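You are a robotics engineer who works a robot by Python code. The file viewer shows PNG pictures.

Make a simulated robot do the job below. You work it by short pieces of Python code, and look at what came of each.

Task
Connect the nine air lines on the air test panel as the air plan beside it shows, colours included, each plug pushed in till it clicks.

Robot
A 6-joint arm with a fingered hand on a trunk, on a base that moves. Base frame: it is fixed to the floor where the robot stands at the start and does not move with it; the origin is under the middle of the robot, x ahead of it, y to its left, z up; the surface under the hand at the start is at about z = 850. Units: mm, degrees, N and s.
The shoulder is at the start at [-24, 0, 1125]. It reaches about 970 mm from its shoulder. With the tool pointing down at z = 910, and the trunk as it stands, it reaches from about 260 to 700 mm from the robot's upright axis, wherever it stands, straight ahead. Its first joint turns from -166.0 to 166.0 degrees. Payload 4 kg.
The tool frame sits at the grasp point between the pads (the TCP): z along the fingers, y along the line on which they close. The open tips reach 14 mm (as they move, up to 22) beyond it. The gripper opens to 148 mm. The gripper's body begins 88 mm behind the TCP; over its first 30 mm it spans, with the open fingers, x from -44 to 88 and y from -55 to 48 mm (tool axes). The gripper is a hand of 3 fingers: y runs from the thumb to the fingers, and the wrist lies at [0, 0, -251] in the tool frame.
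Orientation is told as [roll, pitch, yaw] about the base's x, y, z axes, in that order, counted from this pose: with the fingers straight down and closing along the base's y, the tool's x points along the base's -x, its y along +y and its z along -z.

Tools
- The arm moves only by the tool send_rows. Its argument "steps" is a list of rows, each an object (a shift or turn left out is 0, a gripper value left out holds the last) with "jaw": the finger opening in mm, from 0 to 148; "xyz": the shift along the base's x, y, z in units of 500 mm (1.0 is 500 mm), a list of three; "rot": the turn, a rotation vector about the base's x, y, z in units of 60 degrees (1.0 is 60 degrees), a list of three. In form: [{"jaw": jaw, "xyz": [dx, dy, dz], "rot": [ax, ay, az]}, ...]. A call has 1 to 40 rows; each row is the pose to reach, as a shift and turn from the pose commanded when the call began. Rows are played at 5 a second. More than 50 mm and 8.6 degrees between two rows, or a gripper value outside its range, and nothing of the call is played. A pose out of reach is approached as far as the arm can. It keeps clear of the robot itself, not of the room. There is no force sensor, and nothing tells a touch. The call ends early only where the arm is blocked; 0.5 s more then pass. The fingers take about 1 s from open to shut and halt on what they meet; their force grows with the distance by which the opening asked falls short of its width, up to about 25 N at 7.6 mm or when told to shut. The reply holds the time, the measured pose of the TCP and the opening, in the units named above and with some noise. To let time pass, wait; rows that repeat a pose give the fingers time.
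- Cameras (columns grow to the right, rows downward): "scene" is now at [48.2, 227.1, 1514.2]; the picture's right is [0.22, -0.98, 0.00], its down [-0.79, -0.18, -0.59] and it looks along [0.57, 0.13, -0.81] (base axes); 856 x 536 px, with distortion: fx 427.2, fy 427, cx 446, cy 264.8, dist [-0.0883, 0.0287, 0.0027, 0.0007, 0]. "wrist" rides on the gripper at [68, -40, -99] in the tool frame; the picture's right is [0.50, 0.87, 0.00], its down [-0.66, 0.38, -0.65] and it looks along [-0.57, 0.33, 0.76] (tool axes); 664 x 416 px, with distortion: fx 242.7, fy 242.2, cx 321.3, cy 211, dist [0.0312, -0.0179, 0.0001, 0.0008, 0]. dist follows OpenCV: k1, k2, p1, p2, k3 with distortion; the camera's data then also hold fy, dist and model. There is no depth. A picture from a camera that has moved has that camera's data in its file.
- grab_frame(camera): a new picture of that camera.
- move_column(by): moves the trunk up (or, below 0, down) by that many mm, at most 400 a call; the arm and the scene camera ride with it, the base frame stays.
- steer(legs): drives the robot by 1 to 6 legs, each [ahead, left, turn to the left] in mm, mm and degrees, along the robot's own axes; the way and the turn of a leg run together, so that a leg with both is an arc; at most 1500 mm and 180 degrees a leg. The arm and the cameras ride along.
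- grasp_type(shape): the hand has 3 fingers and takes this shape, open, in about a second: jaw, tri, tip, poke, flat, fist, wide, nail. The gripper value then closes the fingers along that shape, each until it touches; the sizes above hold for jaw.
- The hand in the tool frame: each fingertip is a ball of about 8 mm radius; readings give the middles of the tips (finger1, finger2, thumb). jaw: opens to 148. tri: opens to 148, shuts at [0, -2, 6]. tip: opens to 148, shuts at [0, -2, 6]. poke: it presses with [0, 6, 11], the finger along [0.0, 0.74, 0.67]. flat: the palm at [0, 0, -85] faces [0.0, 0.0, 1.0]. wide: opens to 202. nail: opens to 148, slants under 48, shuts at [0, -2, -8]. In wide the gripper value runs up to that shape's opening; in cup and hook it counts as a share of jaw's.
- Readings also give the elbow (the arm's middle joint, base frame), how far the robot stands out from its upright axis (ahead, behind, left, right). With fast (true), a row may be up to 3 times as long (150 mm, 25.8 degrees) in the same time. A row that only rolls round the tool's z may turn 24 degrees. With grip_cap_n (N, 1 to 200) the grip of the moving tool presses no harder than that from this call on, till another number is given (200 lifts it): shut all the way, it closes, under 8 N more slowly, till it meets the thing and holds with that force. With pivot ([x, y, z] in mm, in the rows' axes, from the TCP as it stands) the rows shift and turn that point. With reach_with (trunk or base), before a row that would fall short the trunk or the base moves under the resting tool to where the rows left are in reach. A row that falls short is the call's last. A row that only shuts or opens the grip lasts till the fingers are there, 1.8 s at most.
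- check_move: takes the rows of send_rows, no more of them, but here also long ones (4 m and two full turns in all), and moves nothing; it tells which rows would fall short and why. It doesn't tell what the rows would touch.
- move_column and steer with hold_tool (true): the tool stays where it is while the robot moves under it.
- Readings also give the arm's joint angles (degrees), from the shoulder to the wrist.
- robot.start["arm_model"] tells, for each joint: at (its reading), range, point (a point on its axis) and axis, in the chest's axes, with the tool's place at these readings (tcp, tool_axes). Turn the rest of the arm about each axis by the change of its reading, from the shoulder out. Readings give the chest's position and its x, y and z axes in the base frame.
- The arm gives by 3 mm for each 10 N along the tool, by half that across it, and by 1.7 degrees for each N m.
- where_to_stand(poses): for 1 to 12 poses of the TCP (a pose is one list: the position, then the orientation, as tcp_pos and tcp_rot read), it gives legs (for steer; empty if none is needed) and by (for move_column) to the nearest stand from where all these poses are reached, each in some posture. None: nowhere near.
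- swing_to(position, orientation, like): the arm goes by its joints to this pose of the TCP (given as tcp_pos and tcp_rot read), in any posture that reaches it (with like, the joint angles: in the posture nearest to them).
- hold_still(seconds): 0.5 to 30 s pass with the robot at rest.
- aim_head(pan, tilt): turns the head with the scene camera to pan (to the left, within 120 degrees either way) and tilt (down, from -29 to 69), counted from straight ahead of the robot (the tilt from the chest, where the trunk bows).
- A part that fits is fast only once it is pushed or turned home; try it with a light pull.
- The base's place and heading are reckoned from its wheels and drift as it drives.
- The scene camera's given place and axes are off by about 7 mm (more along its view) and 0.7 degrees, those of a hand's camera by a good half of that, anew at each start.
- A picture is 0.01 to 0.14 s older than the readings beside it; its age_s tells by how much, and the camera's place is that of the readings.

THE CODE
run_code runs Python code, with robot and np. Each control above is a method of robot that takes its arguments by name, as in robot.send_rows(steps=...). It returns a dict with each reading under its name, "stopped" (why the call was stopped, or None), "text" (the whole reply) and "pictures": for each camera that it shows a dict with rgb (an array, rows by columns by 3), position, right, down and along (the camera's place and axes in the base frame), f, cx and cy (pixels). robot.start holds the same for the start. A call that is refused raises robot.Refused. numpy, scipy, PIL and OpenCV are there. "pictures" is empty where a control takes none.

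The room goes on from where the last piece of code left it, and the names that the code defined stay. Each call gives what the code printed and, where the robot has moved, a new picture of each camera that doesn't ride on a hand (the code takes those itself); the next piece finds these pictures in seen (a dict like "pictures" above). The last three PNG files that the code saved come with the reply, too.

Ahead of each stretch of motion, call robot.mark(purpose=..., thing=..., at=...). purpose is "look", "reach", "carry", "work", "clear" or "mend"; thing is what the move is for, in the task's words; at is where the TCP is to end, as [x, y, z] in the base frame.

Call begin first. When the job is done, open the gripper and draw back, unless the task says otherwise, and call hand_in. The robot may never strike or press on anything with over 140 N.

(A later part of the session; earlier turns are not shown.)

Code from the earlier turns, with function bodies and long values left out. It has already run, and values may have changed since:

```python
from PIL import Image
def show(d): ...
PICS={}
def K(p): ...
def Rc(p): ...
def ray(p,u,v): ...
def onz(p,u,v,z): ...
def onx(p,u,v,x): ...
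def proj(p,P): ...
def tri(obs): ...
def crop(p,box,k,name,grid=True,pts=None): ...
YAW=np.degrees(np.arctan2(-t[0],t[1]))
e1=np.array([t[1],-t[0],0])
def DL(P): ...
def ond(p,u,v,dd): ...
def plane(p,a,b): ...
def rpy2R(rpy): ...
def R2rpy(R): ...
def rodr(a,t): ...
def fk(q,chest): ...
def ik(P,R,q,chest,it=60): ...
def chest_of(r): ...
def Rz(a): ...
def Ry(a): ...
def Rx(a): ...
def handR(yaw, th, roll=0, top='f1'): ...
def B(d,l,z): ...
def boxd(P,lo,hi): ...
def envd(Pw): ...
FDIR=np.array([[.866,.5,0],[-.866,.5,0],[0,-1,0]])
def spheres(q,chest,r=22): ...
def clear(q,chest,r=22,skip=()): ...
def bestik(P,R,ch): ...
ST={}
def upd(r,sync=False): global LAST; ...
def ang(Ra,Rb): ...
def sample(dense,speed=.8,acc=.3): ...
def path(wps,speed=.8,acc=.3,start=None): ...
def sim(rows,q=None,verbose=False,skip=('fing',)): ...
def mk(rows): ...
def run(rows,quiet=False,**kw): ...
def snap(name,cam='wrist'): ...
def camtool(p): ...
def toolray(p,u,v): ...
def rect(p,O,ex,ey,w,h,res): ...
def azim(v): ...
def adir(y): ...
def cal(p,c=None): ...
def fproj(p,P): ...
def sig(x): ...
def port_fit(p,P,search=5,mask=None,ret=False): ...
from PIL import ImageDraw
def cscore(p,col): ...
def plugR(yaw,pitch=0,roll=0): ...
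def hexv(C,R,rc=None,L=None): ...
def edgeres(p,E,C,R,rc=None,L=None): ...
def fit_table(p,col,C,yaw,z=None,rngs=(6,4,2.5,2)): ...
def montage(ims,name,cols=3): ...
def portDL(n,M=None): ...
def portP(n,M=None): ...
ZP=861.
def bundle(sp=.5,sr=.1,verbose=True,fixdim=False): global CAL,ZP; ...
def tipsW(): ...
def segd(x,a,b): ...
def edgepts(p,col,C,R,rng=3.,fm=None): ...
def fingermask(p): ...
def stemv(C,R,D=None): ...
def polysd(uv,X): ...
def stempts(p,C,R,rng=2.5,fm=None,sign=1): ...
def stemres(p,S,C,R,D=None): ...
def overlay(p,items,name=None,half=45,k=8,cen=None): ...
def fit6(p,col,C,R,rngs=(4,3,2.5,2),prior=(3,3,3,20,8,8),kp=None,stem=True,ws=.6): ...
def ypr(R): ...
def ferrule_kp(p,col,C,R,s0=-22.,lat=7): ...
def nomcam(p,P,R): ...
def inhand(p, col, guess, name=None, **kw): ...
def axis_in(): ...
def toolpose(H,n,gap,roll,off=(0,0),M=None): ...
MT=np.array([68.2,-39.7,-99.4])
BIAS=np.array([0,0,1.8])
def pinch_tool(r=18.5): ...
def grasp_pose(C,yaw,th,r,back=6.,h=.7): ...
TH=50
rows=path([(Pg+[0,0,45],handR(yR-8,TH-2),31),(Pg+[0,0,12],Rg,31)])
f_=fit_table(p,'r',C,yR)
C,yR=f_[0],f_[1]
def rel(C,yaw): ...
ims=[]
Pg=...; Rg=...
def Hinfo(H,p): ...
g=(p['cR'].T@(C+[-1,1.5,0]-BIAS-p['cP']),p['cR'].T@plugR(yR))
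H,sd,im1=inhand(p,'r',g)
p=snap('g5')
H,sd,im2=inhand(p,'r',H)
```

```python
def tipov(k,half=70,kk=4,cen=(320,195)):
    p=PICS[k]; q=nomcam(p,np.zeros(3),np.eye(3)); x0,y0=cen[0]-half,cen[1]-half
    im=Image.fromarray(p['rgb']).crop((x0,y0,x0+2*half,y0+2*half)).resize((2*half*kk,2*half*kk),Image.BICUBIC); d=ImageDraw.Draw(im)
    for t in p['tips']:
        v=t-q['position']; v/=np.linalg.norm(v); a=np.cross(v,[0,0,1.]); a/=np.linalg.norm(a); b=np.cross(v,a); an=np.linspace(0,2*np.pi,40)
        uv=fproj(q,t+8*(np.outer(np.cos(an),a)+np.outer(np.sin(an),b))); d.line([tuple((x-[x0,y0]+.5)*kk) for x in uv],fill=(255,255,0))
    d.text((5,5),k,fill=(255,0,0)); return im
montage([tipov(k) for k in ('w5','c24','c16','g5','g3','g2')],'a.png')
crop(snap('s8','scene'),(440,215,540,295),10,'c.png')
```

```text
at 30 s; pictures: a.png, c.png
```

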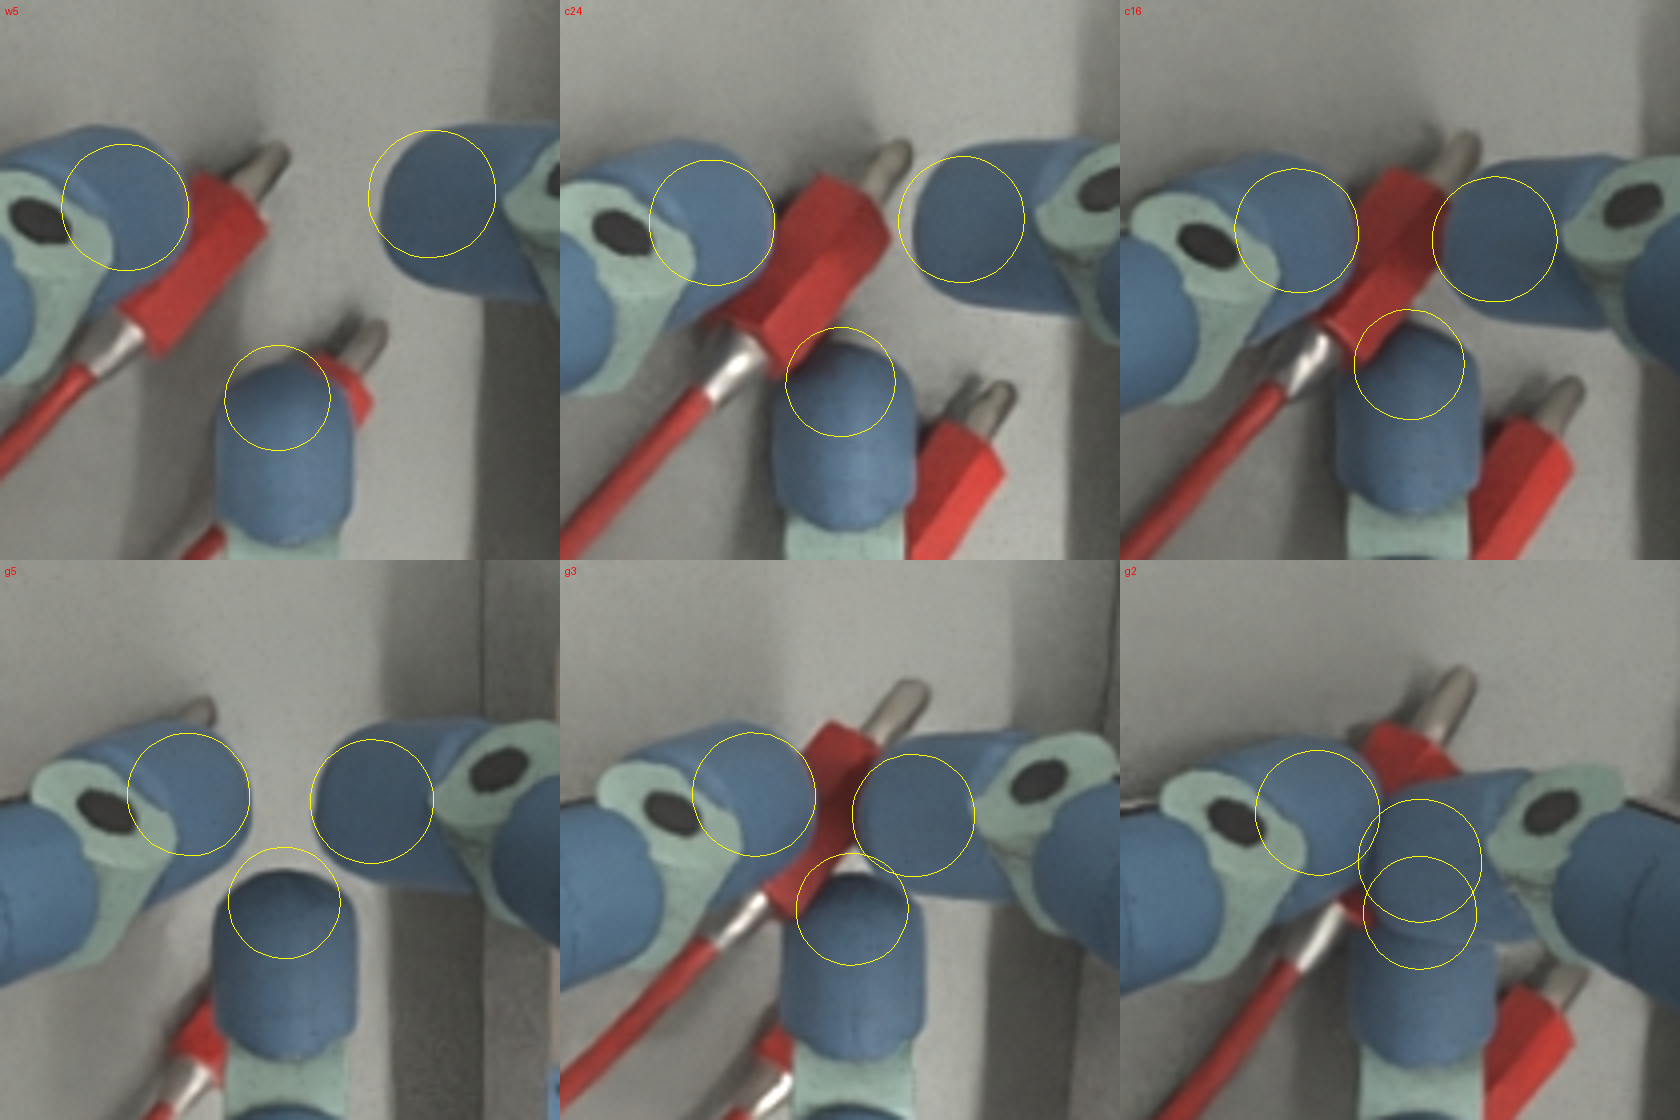

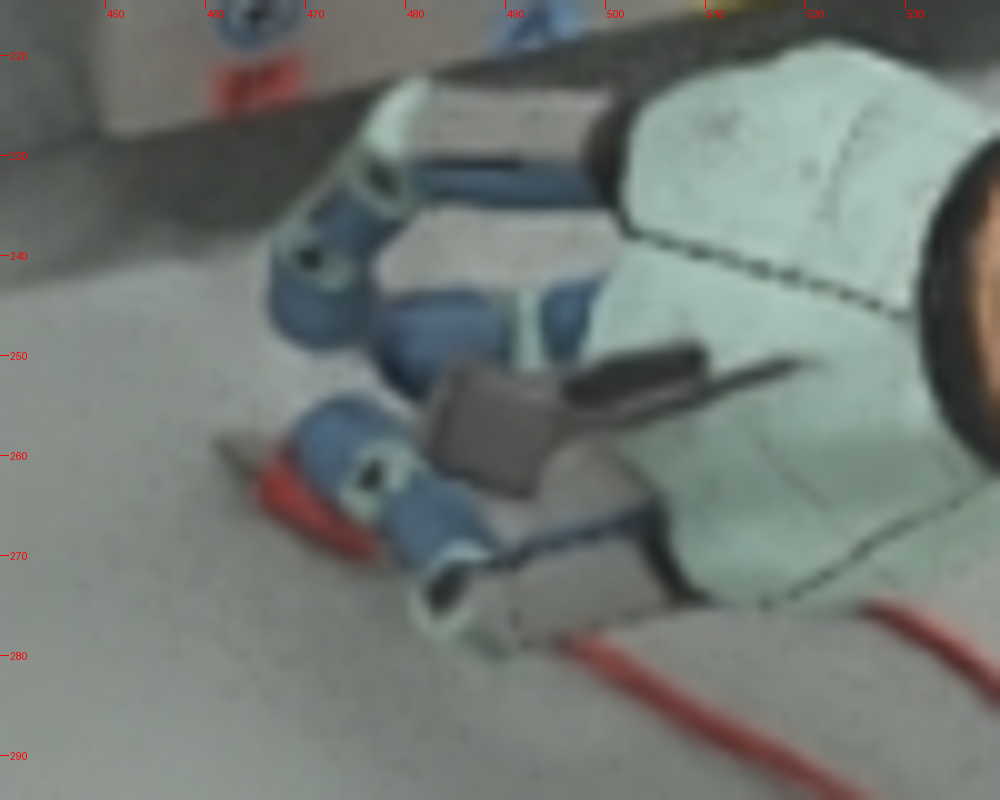

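```python
robot.mark(purpose='mend',thing='red air line plug (change to the nail grip)',at=[float(x) for x in Pg+[0,0,55]])
r=run([(Pg+[0,0,48],Rg,40),(Pg+[0,0,55],Rg,70)],grip_cap_n=5)
r=robot.grasp_type(shape='nail'); upd(r); ST['jaw']=148.; print(r['text'])
r=run([(Pg+[0,0,52],Rg,80),(Pg+[0,0,46],Rg,45),(Pg+[0,0,40],Rg,32),(Pg+[0,0,38],Rg,32)]); print(ST['tips'])
p=snap('n0'); crop(p,(0,0,664,416),2,'a.png'); tipov('n0',90,5).save('b.png'); crop(snap('s9','scene'),(440,210,540,290),10,'c.png')
```

```text
t 30.8 tcp [682.4  10.9 926.4] err [-1.6  0.6  3. ] rot err 0.23 open 68.4 q [  0.9  32.5 116.2 101.9  40.7 -89.1]
t: 31.7
tcp_pos: [650.3, 207.3, 926.4]
tcp_rot: [30.9, 41.6, -83.0]
opening: 142.6
shape: nail
fingertips: [[70.1, 39.9, 6.5], [-70.1, 40.7, 5.7], [-0.1, -80.8, 5.4]]
joint angles: [0.9, 32.5, 0.0, 116.2, 101.9, 40.7, -89.1]
elbow: [370.0, 53.8, 1387.6]
trunk travel left (down, up): [-275.0, 42.0]
robot x, y, heading: [123.2, 59.3, -0.1]
stands out: [589.0, 278.0, 335.0, 260.0]
chest position: [67.4, 58.5, 1129.1]
chest axes: [[0.9912, -0.0025, -0.1322], [0.0025, 1.0, 0.0], [0.1322, -0.0003, 0.9912]]
head pan, tilt: [0.0, 54.1]
t 33.0 tcp [682.3  10.5 908.6] err [-1.6  0.2  2.2] rot err 0.28 open 82.3 q [  0.9  34.9 115.8 104.1  41.1 -92.1]
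[[ 35.8  21.5   2.6]
 [-37.1  21.1   4.4]
 [  0.9 -53.7   5.7]]
at 34 s; pictures: scene, a.png, b.png, c.png
```

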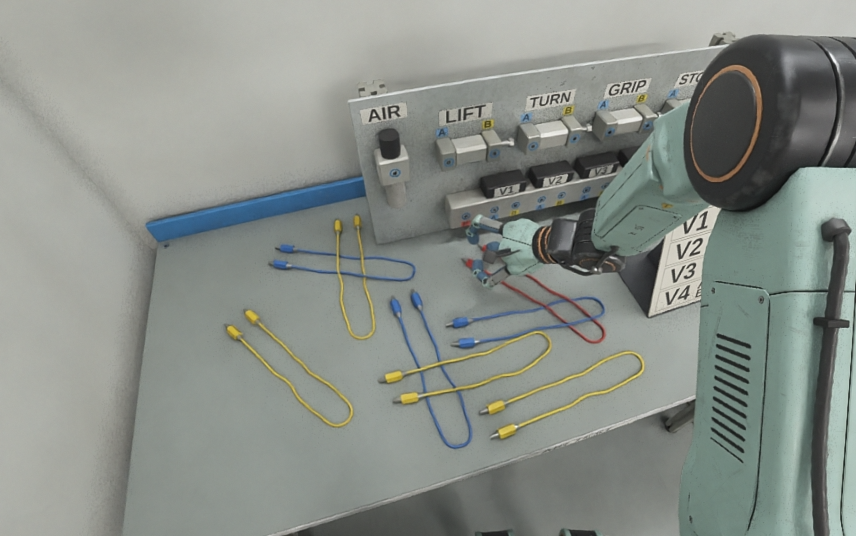

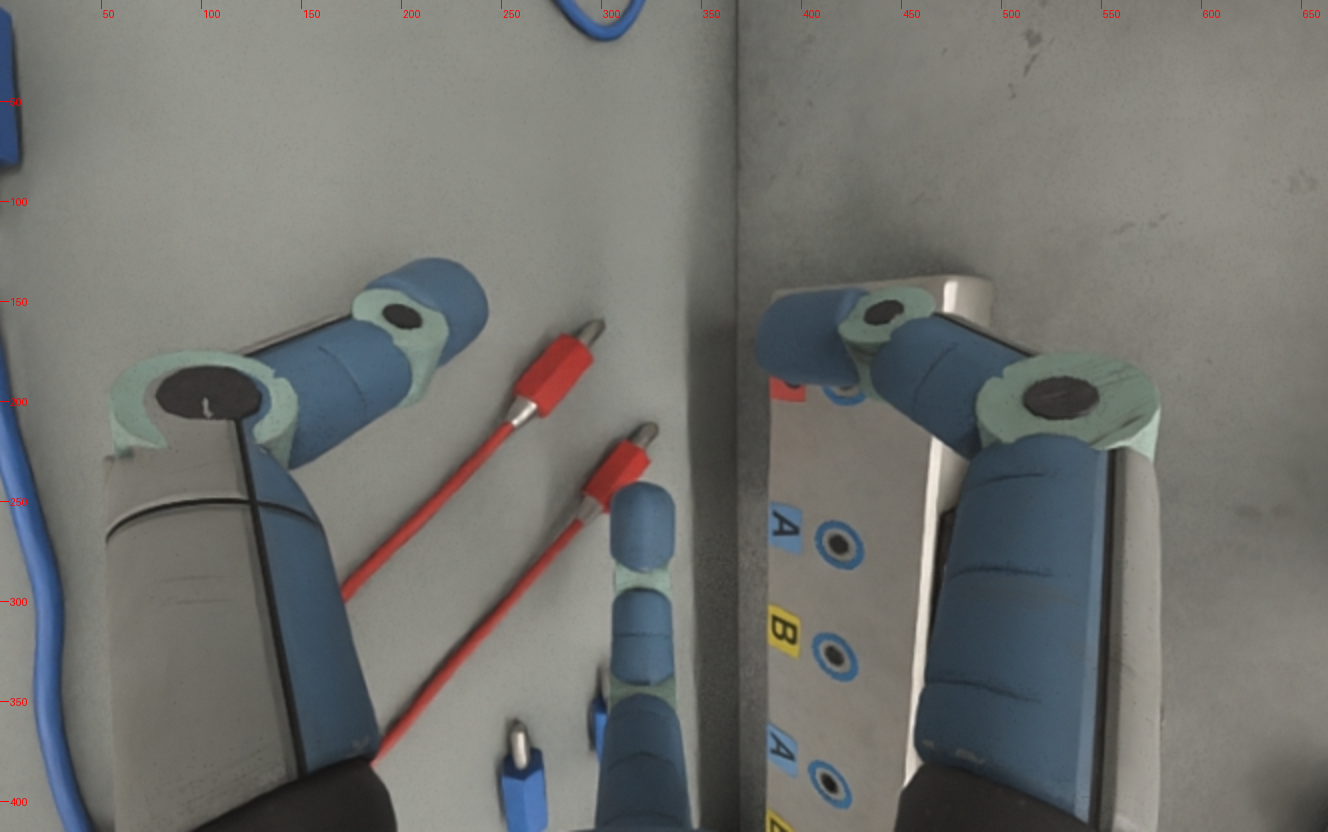

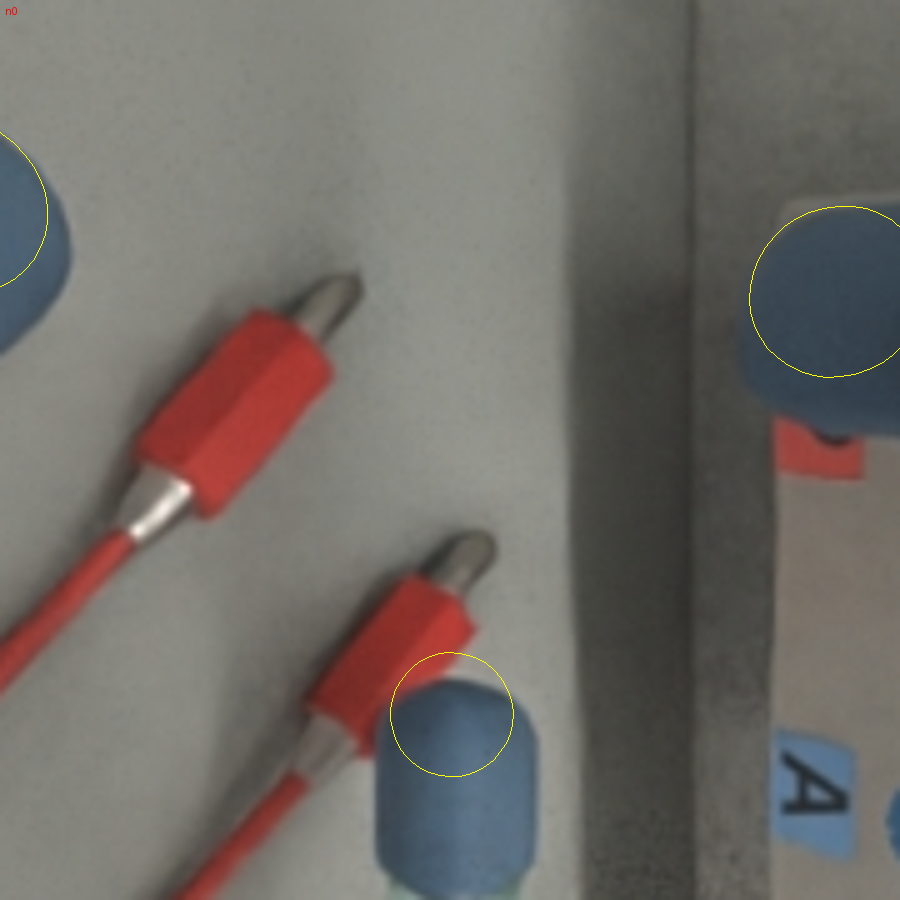

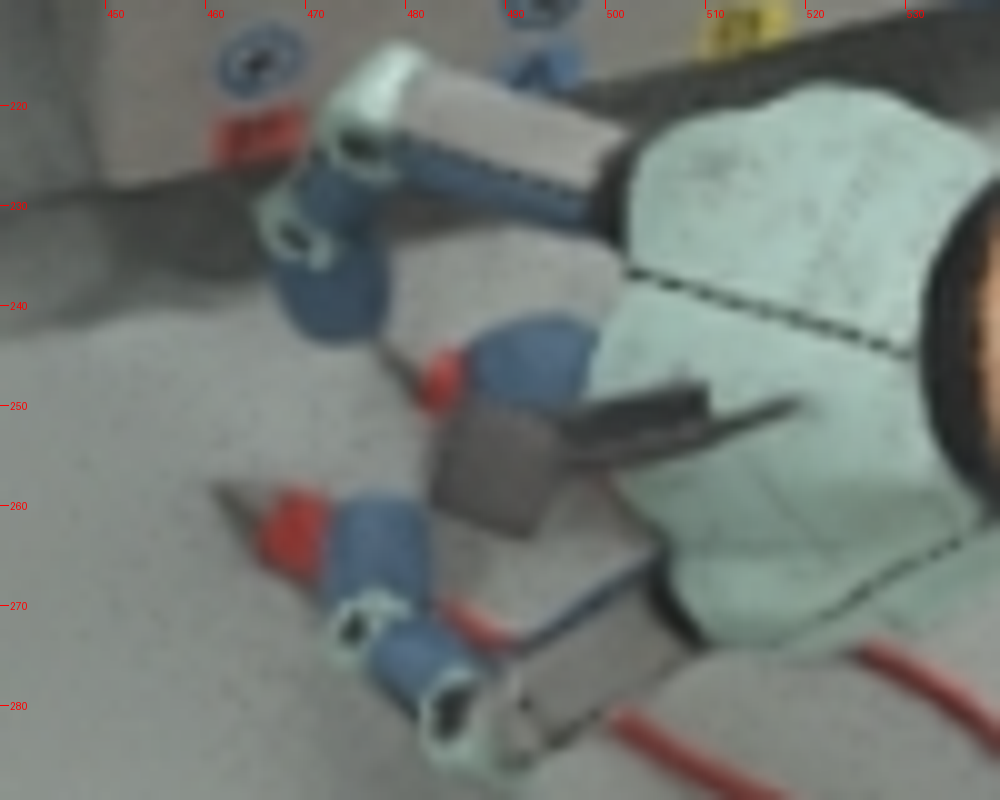

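```python
r=run([(Pg+[0,0,38],Rg,32)]*3,grip_cap_n=200); print(ST['tips'])
p=snap('n1'); crop(p,(0,0,664,416),2,'a.png'); tipov('n1',90,5).save('b.png'); crop(snap('s9','scene'),(440,210,540,290),10,'c.png')
```

```text
t 34.6 tcp [682.2  10.5 908.6] err [-1.7  0.2  2.2] rot err 0.18 open 31.7 q [  0.9  34.9 115.8 104.2  41.1 -92.1]
[[ 20.5  11.6  -7.8]
 [-20.4  11.7  -7.8]
 [ -0.2 -23.6  -7.8]]
at 35 s; pictures: scene, a.png, b.png, c.png
```

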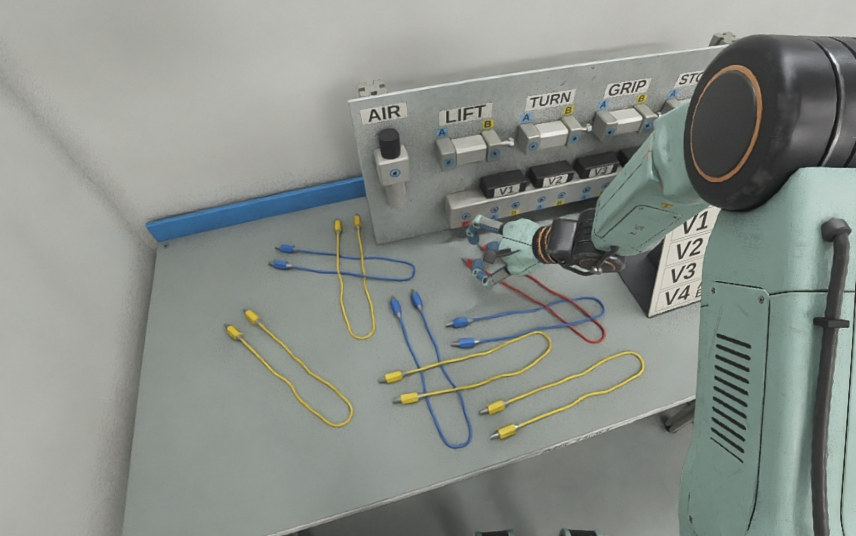

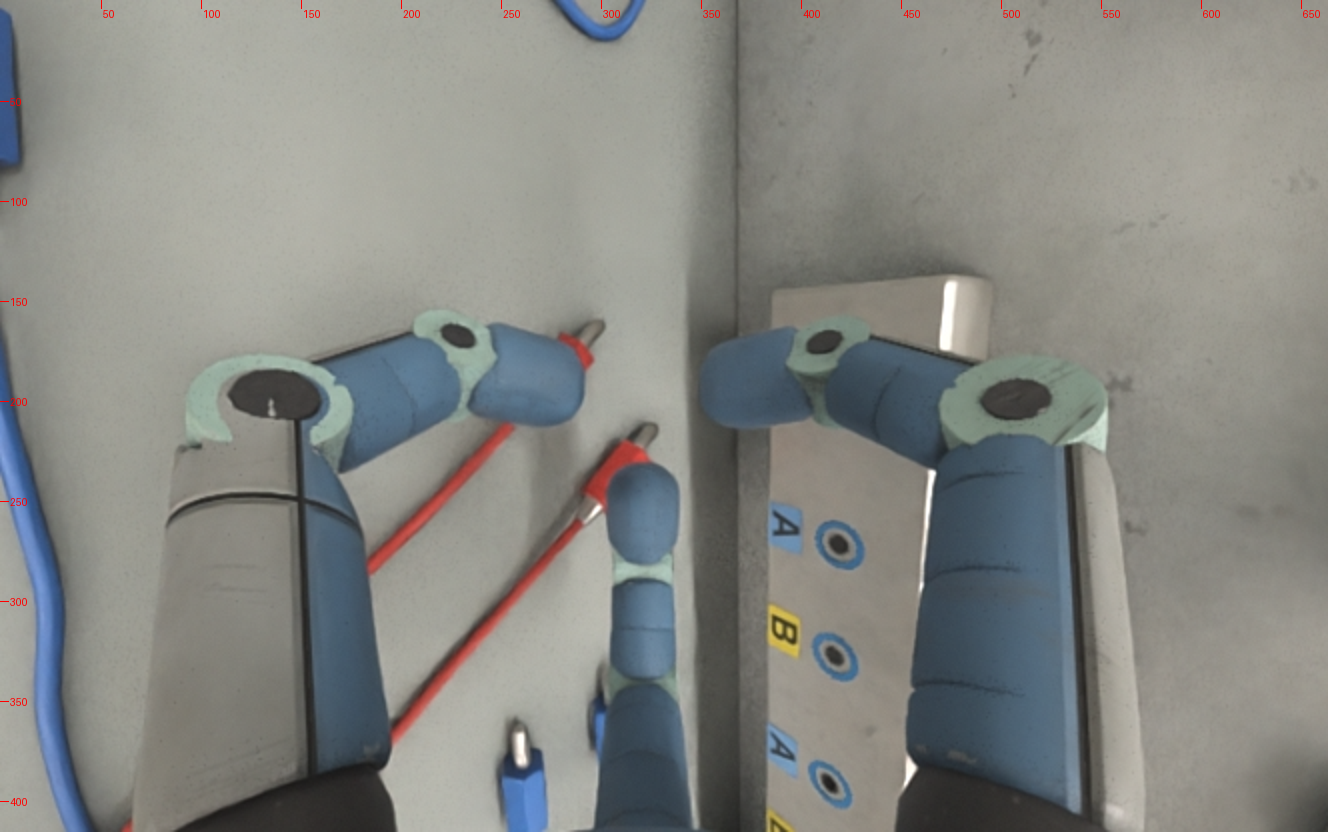

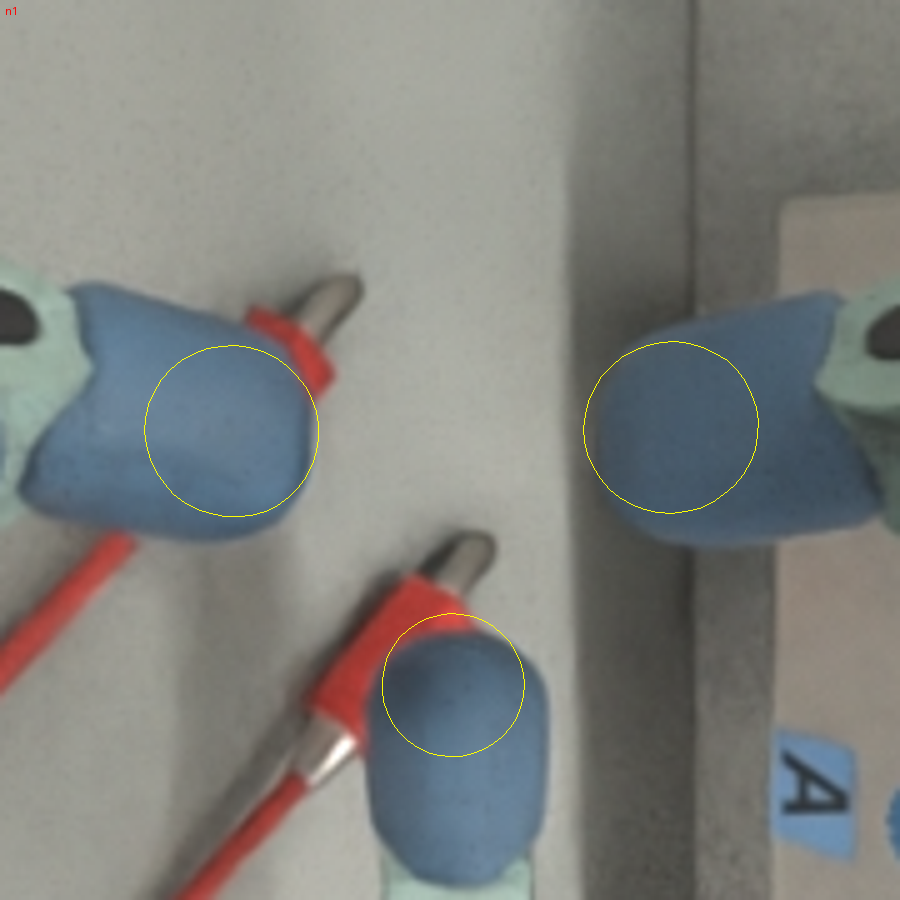

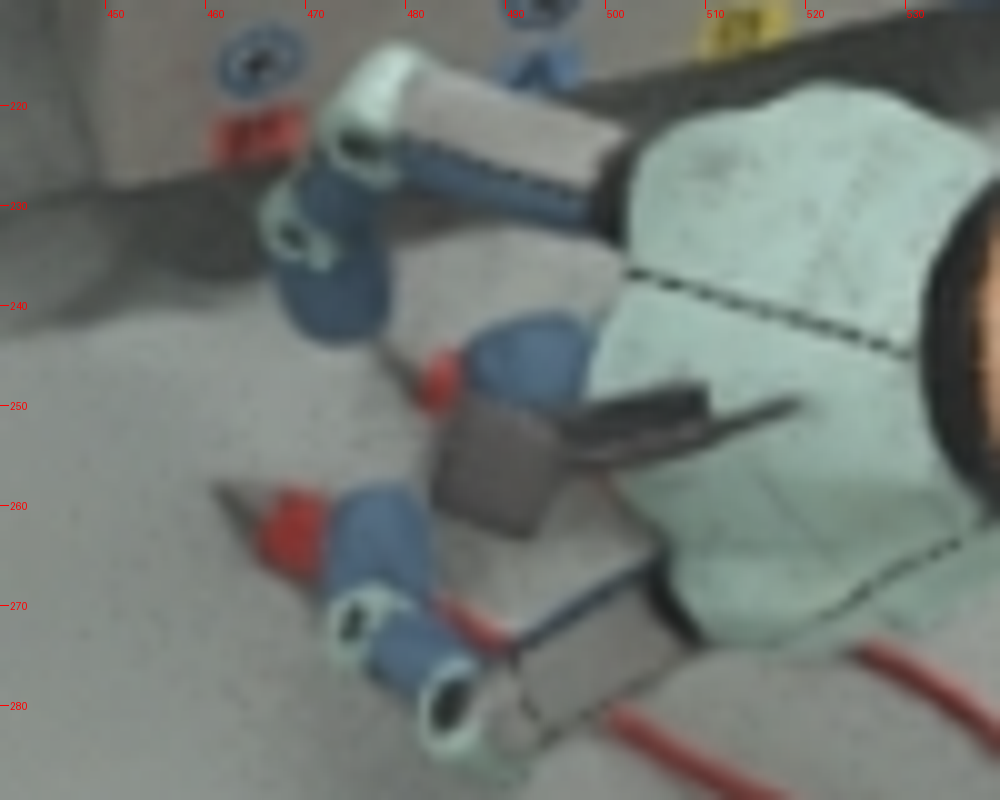

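```python
TZ=-7.8
def pinch_tool(r=18.5): return -r/2*FDIR[0]+np.array([0,0,TZ])
p=cal(PICS['n0']); f_=fit_table(p,'r',C,yR); C,yR=f_[0],f_[1]; print(DL(C),yR-YAW,len(f_[2]),f_[3])
for uv in ((228.5,167.5),(137,197)):
    o,d=toolray(PICS['n1'],*uv); print('hub',o+d*(9-o[0])/d[0])
TH=35
Pg,Rg=grasp_pose(C,yR,TH,23.6,back=8.5)
robot.mark(purpose='reach',thing='red air line plug',at=[float(x) for x in Pg])
rows=path([(Pg+[0,0,22],Rg,32),(Pg+[0,0,7],Rg,32)],speed=.6); sim(rows); run(rows,grip_cap_n=8)
print(rel(C,yR).ravel())
for dz in (4,1.5,-1,-3):
    r=run([(Pg+[0,0,dz],Rg,32)]); print(dz,ST['tips'].ravel(),rel(C,yR)[1:,2])
    if np.abs(ST['tips']-PICS['n1']['tips']).max()>.9: break
p=cal(snap('n2')); overlay(p,[(C,plugR(yR))],'a.png',half=70,k=7)
```

```text
[688.5  15.6 859.8] 38.198182038489875 91 0.25531792531637565
hub [  9.  -45.1 -14.8]
hub [  9.  -61.5 -44.4]
rows 5 end q [ -5.1  37.4 108.4  84.7  25.6 -68.8] max dq 8 max err 0.0 clear (59, 'table', 'hand-112', 4)
t 36.1 tcp [691.6  18.9 867.4] err [-1.4 -0.1  1.3] rot err 0.34 open 31.6 q [ -5.1  37.2 108.7  85.1  25.6 -69.4]
[ 20.5   0.2  28.   -8.5 -20.3   7.7  -8.6  20.3   7.6]
t 36.7 tcp [692.6  19.  864.4] err [-0.3 -0.   1.3] rot err 0.34 open 31.6 q [ -5.1  37.6 108.7  85.8  25.6 -70.2]
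4 [ 20.5  11.6  -7.8 -20.4  11.7  -7.8  -0.2 -23.6  -7.8] [4.7 4.6]
t 37.1 tcp [692.5  19.5 862.3] err [-0.5  0.4  1.7] rot err 0.4 open 31.6 q [ -5.1  37.8 108.6  86.3  25.6 -70.8]
1.5 [ 20.5  11.6  -7.8 -20.4  11.7  -7.8  -0.2 -23.6  -7.8] [2.2 2.1]
t 37.6 tcp [692.1  19.8 860.6] err [-0.8  0.7  2.5] rot err 0.31 open 31.6 q [ -5.1  38.1 108.6  86.7  25.6 -71.2]
-1 [ 20.5  11.6  -7.8 -20.4  11.7  -7.8  -0.2 -23.6  -7.8] [-0.3 -0.4]
t 38.2 tcp [691.6  18.9 858.6] err [-1.4 -0.1  2.5] rot err 0.26 open 31.5 q [ -5.1  38.2 108.3  86.   25.7 -70.5]
-3 [ 20.5  11.6  -7.8 -20.4  11.7  -7.8  -0.2 -23.6  -7.8] [-2.3 -2.4]
at 38 s; pictures: scene, a.png
```

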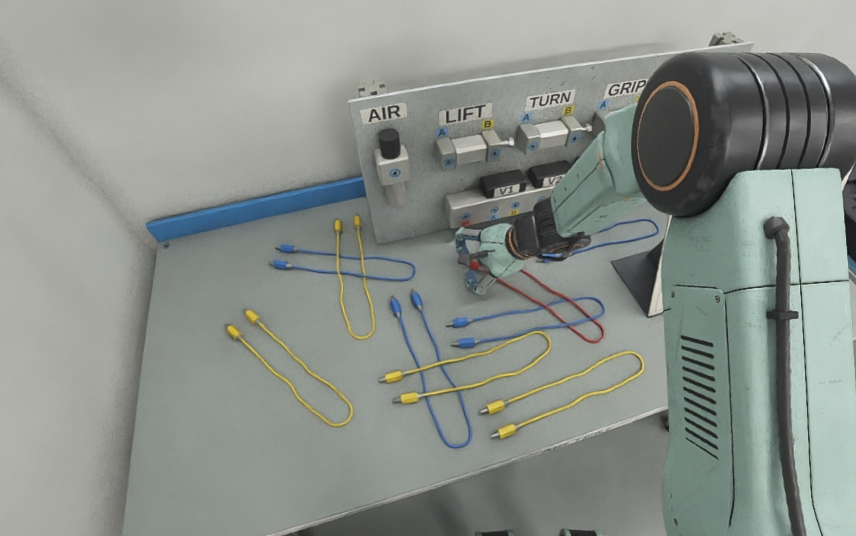

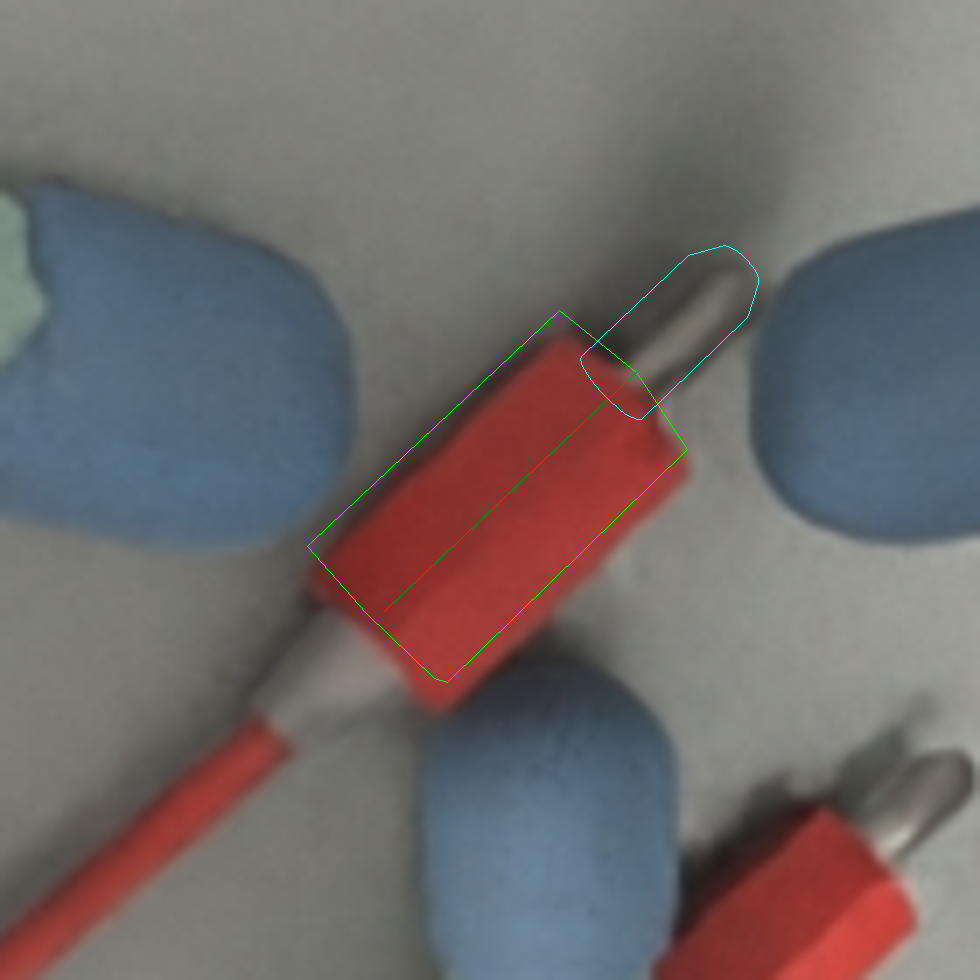

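```python
def camerr(p): return DL(p['position']-(p['cP']+p['cR']@MT))
def relfit(p,col,C,yaw):
    q=nomcam(p,p['cP']+BIAS,p['cR']); f=fit_table(q,col,C,yaw); return (f[0]-C)@plugR(yaw),round(f[1]-yaw,1)
print(camerr(PICS['n2']),relfit(PICS['n2'],'r',C,yR))
for dz in (-5,-7,-9):
    r=run([(Pg+[0,0,dz],Rg,32)]); p=snap('n3_%d'%-dz); print(dz,ST['tips'].ravel(),rel(C,yR)[1:,2],'true',tipsW()[1:,2],camerr(p),relfit(p,'r',C,yR))
    if np.abs(ST['tips']-PICS['n1']['tips']).max()>.9 or (ST['P']-ST['cP'])[2]>4.5: break
overlay(cal(p),[(C,plugR(yR))],'a.png',half=70,k=7)
```

```text
[-0.5 -0.5  3.7] (array([-0.6, -0.5,  0. ]), np.float64(0.0))
t 38.8 tcp [692.9  19.1 860.2] err [-0.1  0.1  6.1] rot err 0.39 open 31.5 q [ -5.1  38.4 108.1  85.3  25.7 -69.6]
-5 [ 20.5  11.6  -7.8 -20.4  11.7  -7.8  -0.2 -23.3  -9.3] [-4.3 -3.1] true [859.7 861.2] [0.2 0.6 6. ] (array([-0.9,  0. ,  0. ]), np.float64(0.0))
at 39 s; pictures: scene, a.png
```

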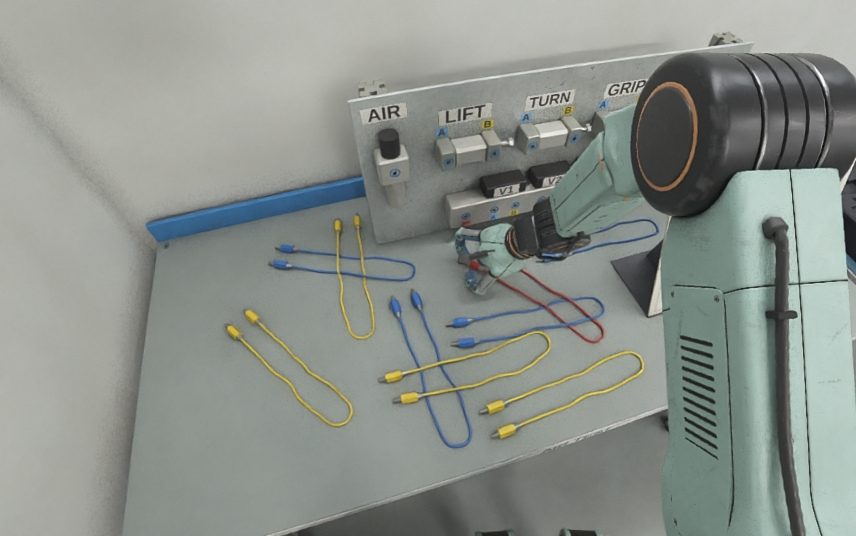

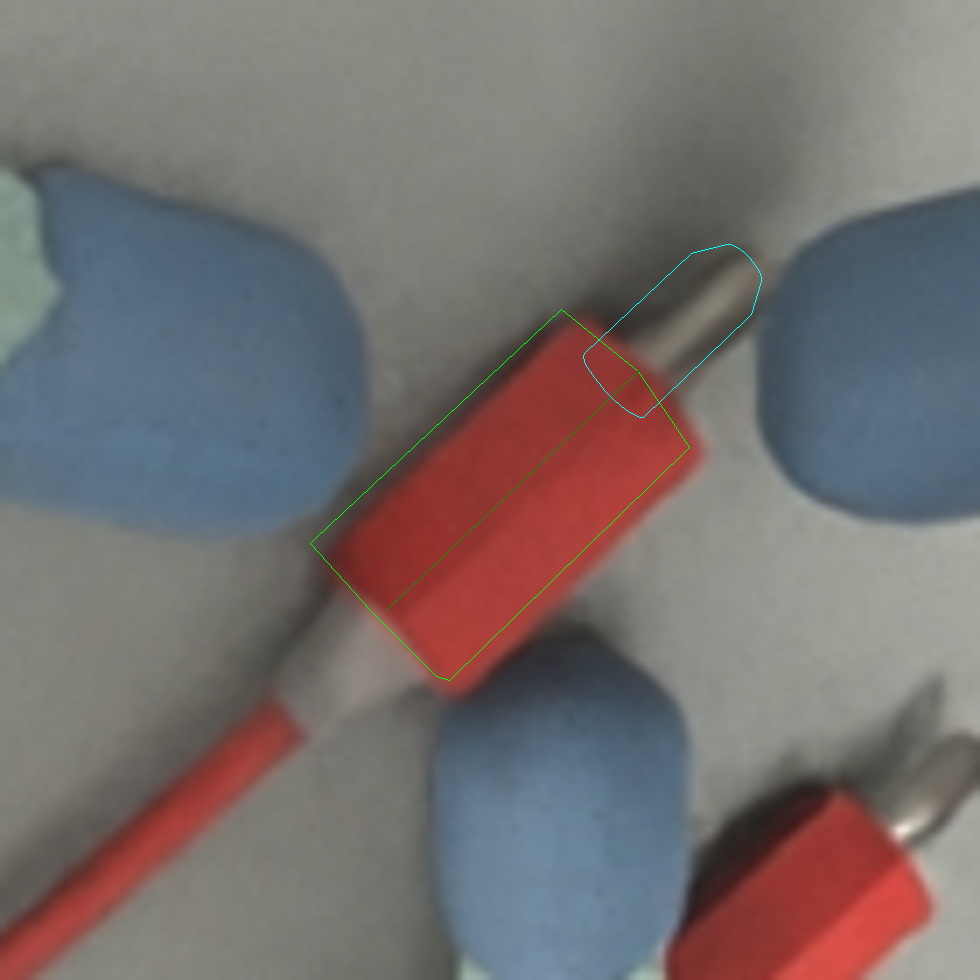

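```python
ims=[]
r=run([(Pg+[0,0,-2],Rg,32),(Pg+[0,0,-2.5],Rg,22),(Pg+[0,0,-3],Rg,12),(Pg+[0,0,-3],Rg,12),(Pg+[0,0,-3],Rg,12)],grip_cap_n=8); print(ST['tips'].ravel(),'\n',rel(C,yR).ravel())
p=snap('n4'); ims.append(overlay(nomcam(p,p['cP']+BIAS,p['cR']),[(C,plugR(yR))],half=60,k=6))
r=robot.hold_still(seconds=.6); upd(r); print(r['opening'],ST['tips'].ravel(),'\n',rel(C,yR).ravel())
p=snap('n5'); ims.append(overlay(nomcam(p,p['cP']+BIAS,p['cR']),[(C,plugR(yR))],half=60,k=6)); montage(ims,'a.png')
```

```text
t 40.9 tcp [693.5  19.2 858. ] err [0.6 0.2 1.9] rot err 0.31 open 15.8 q [ -5.1  38.4 108.4  87.1  25.6 -71.6]
[ 10.2   7.9 -10.5 -12.7   7.7  -9.5  -0.5 -15.3  -8.6] 
 [ 10.1  -1.7  14.   -5.7 -13.    1.8  -5.9  13.    0.5]
15.9 [ 11.3   5.  -10.4 -12.7   7.7  -9.5   0.3 -15.   -9.1] 
 [  9.7   1.3  13.6  -5.7 -13.    1.8  -5.5  13.1   1.4]
at 41 s; pictures: scene, a.png
```

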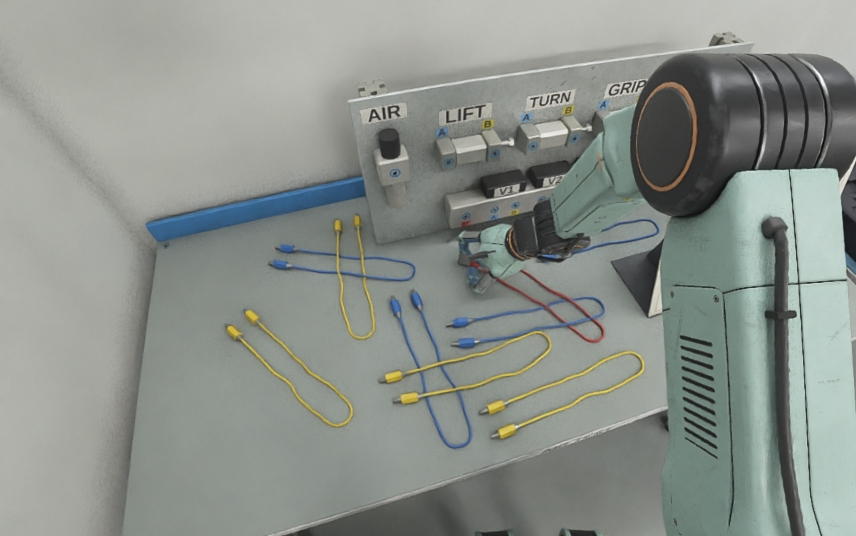

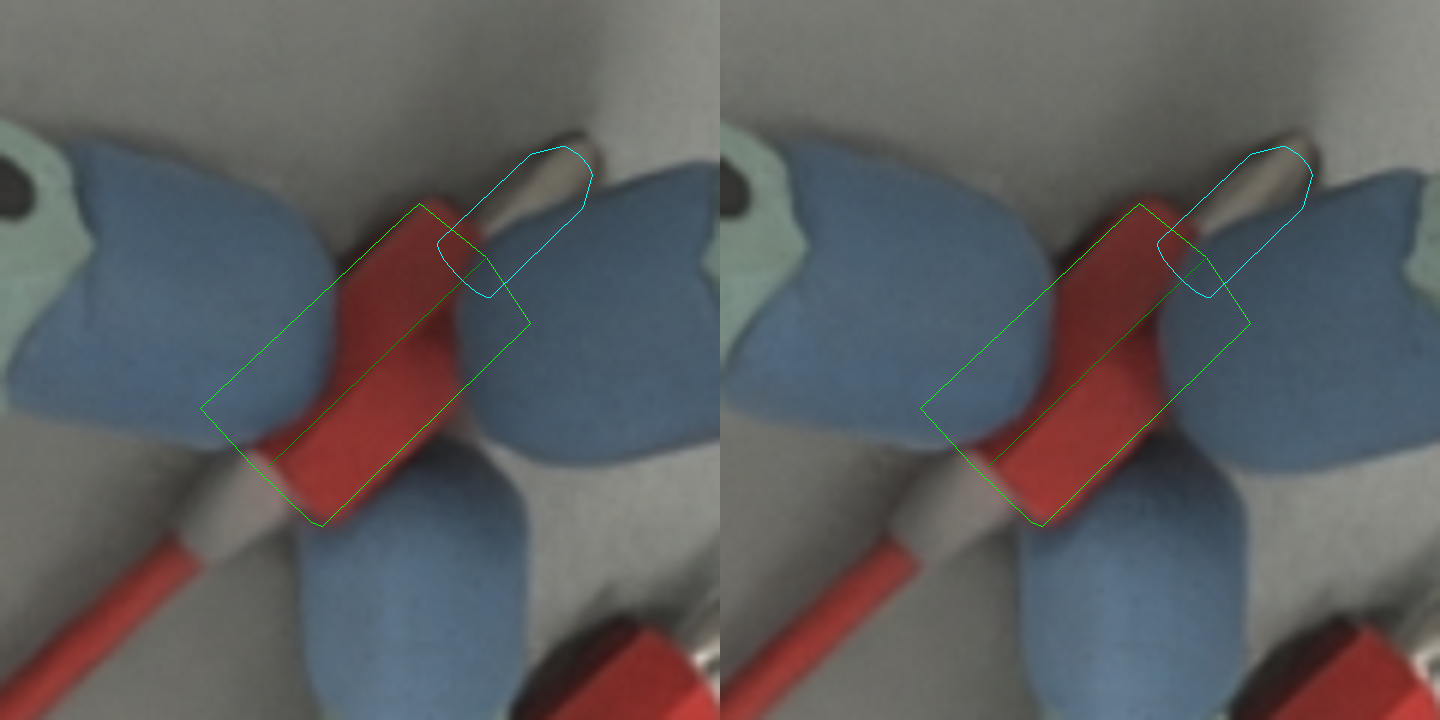

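```python
robot.mark(purpose='carry',thing='red air line plug',at=[float(x) for x in portP('P')-e1*20+[0,0,10]])
p=PICS['n5']; H=(p['cR'].T@(C-BIAS-p['cP']),p['cR'].T@plugR(yR)); H,sd,im1=inhand(p,'r',H); print(H[0],*Hinfo(H,p),sd)
r=run([(Pg+[0,0,z],Rg,12) for z in (3,11,19,27,33)]); print(ST['tips'].ravel())
p=snap('n6'); H,sd,im2=inhand(p,'r',H); print(H[0],*Hinfo(H,p),sd)
montage([im1,im2],'a.png')
```

```text
[-0.3 -2.3 -7.1] ypr [40.2  0.2  1.7] tips [  9.4  -0.8  10.5  -6.6 -14.6  -1.3  -5.5  11.5  -1.7] [0.2 0.4 0.5 2.  0.7 0.6]
t 42.9 tcp [693.9  19.2 891.9] err [ 1.   0.2 -0.2] rot err 0.31 open 16.1 q [ -5.3  33.9 109.   79.2  26.  -62.8]
[ 11.3   5.  -10.4 -12.7   7.7  -9.5   0.3 -15.   -9.1]
[-0.9 -2.2 -6.7] ypr [38.3  3.8 -1.2] tips [ 10.2  -0.2  10.5  -6.  -14.5  -0.4  -5.8  11.6  -0.8] [0.1 0.3 0.3 1.4 1.  0.7]
at 43 s; pictures: scene, a.png
```

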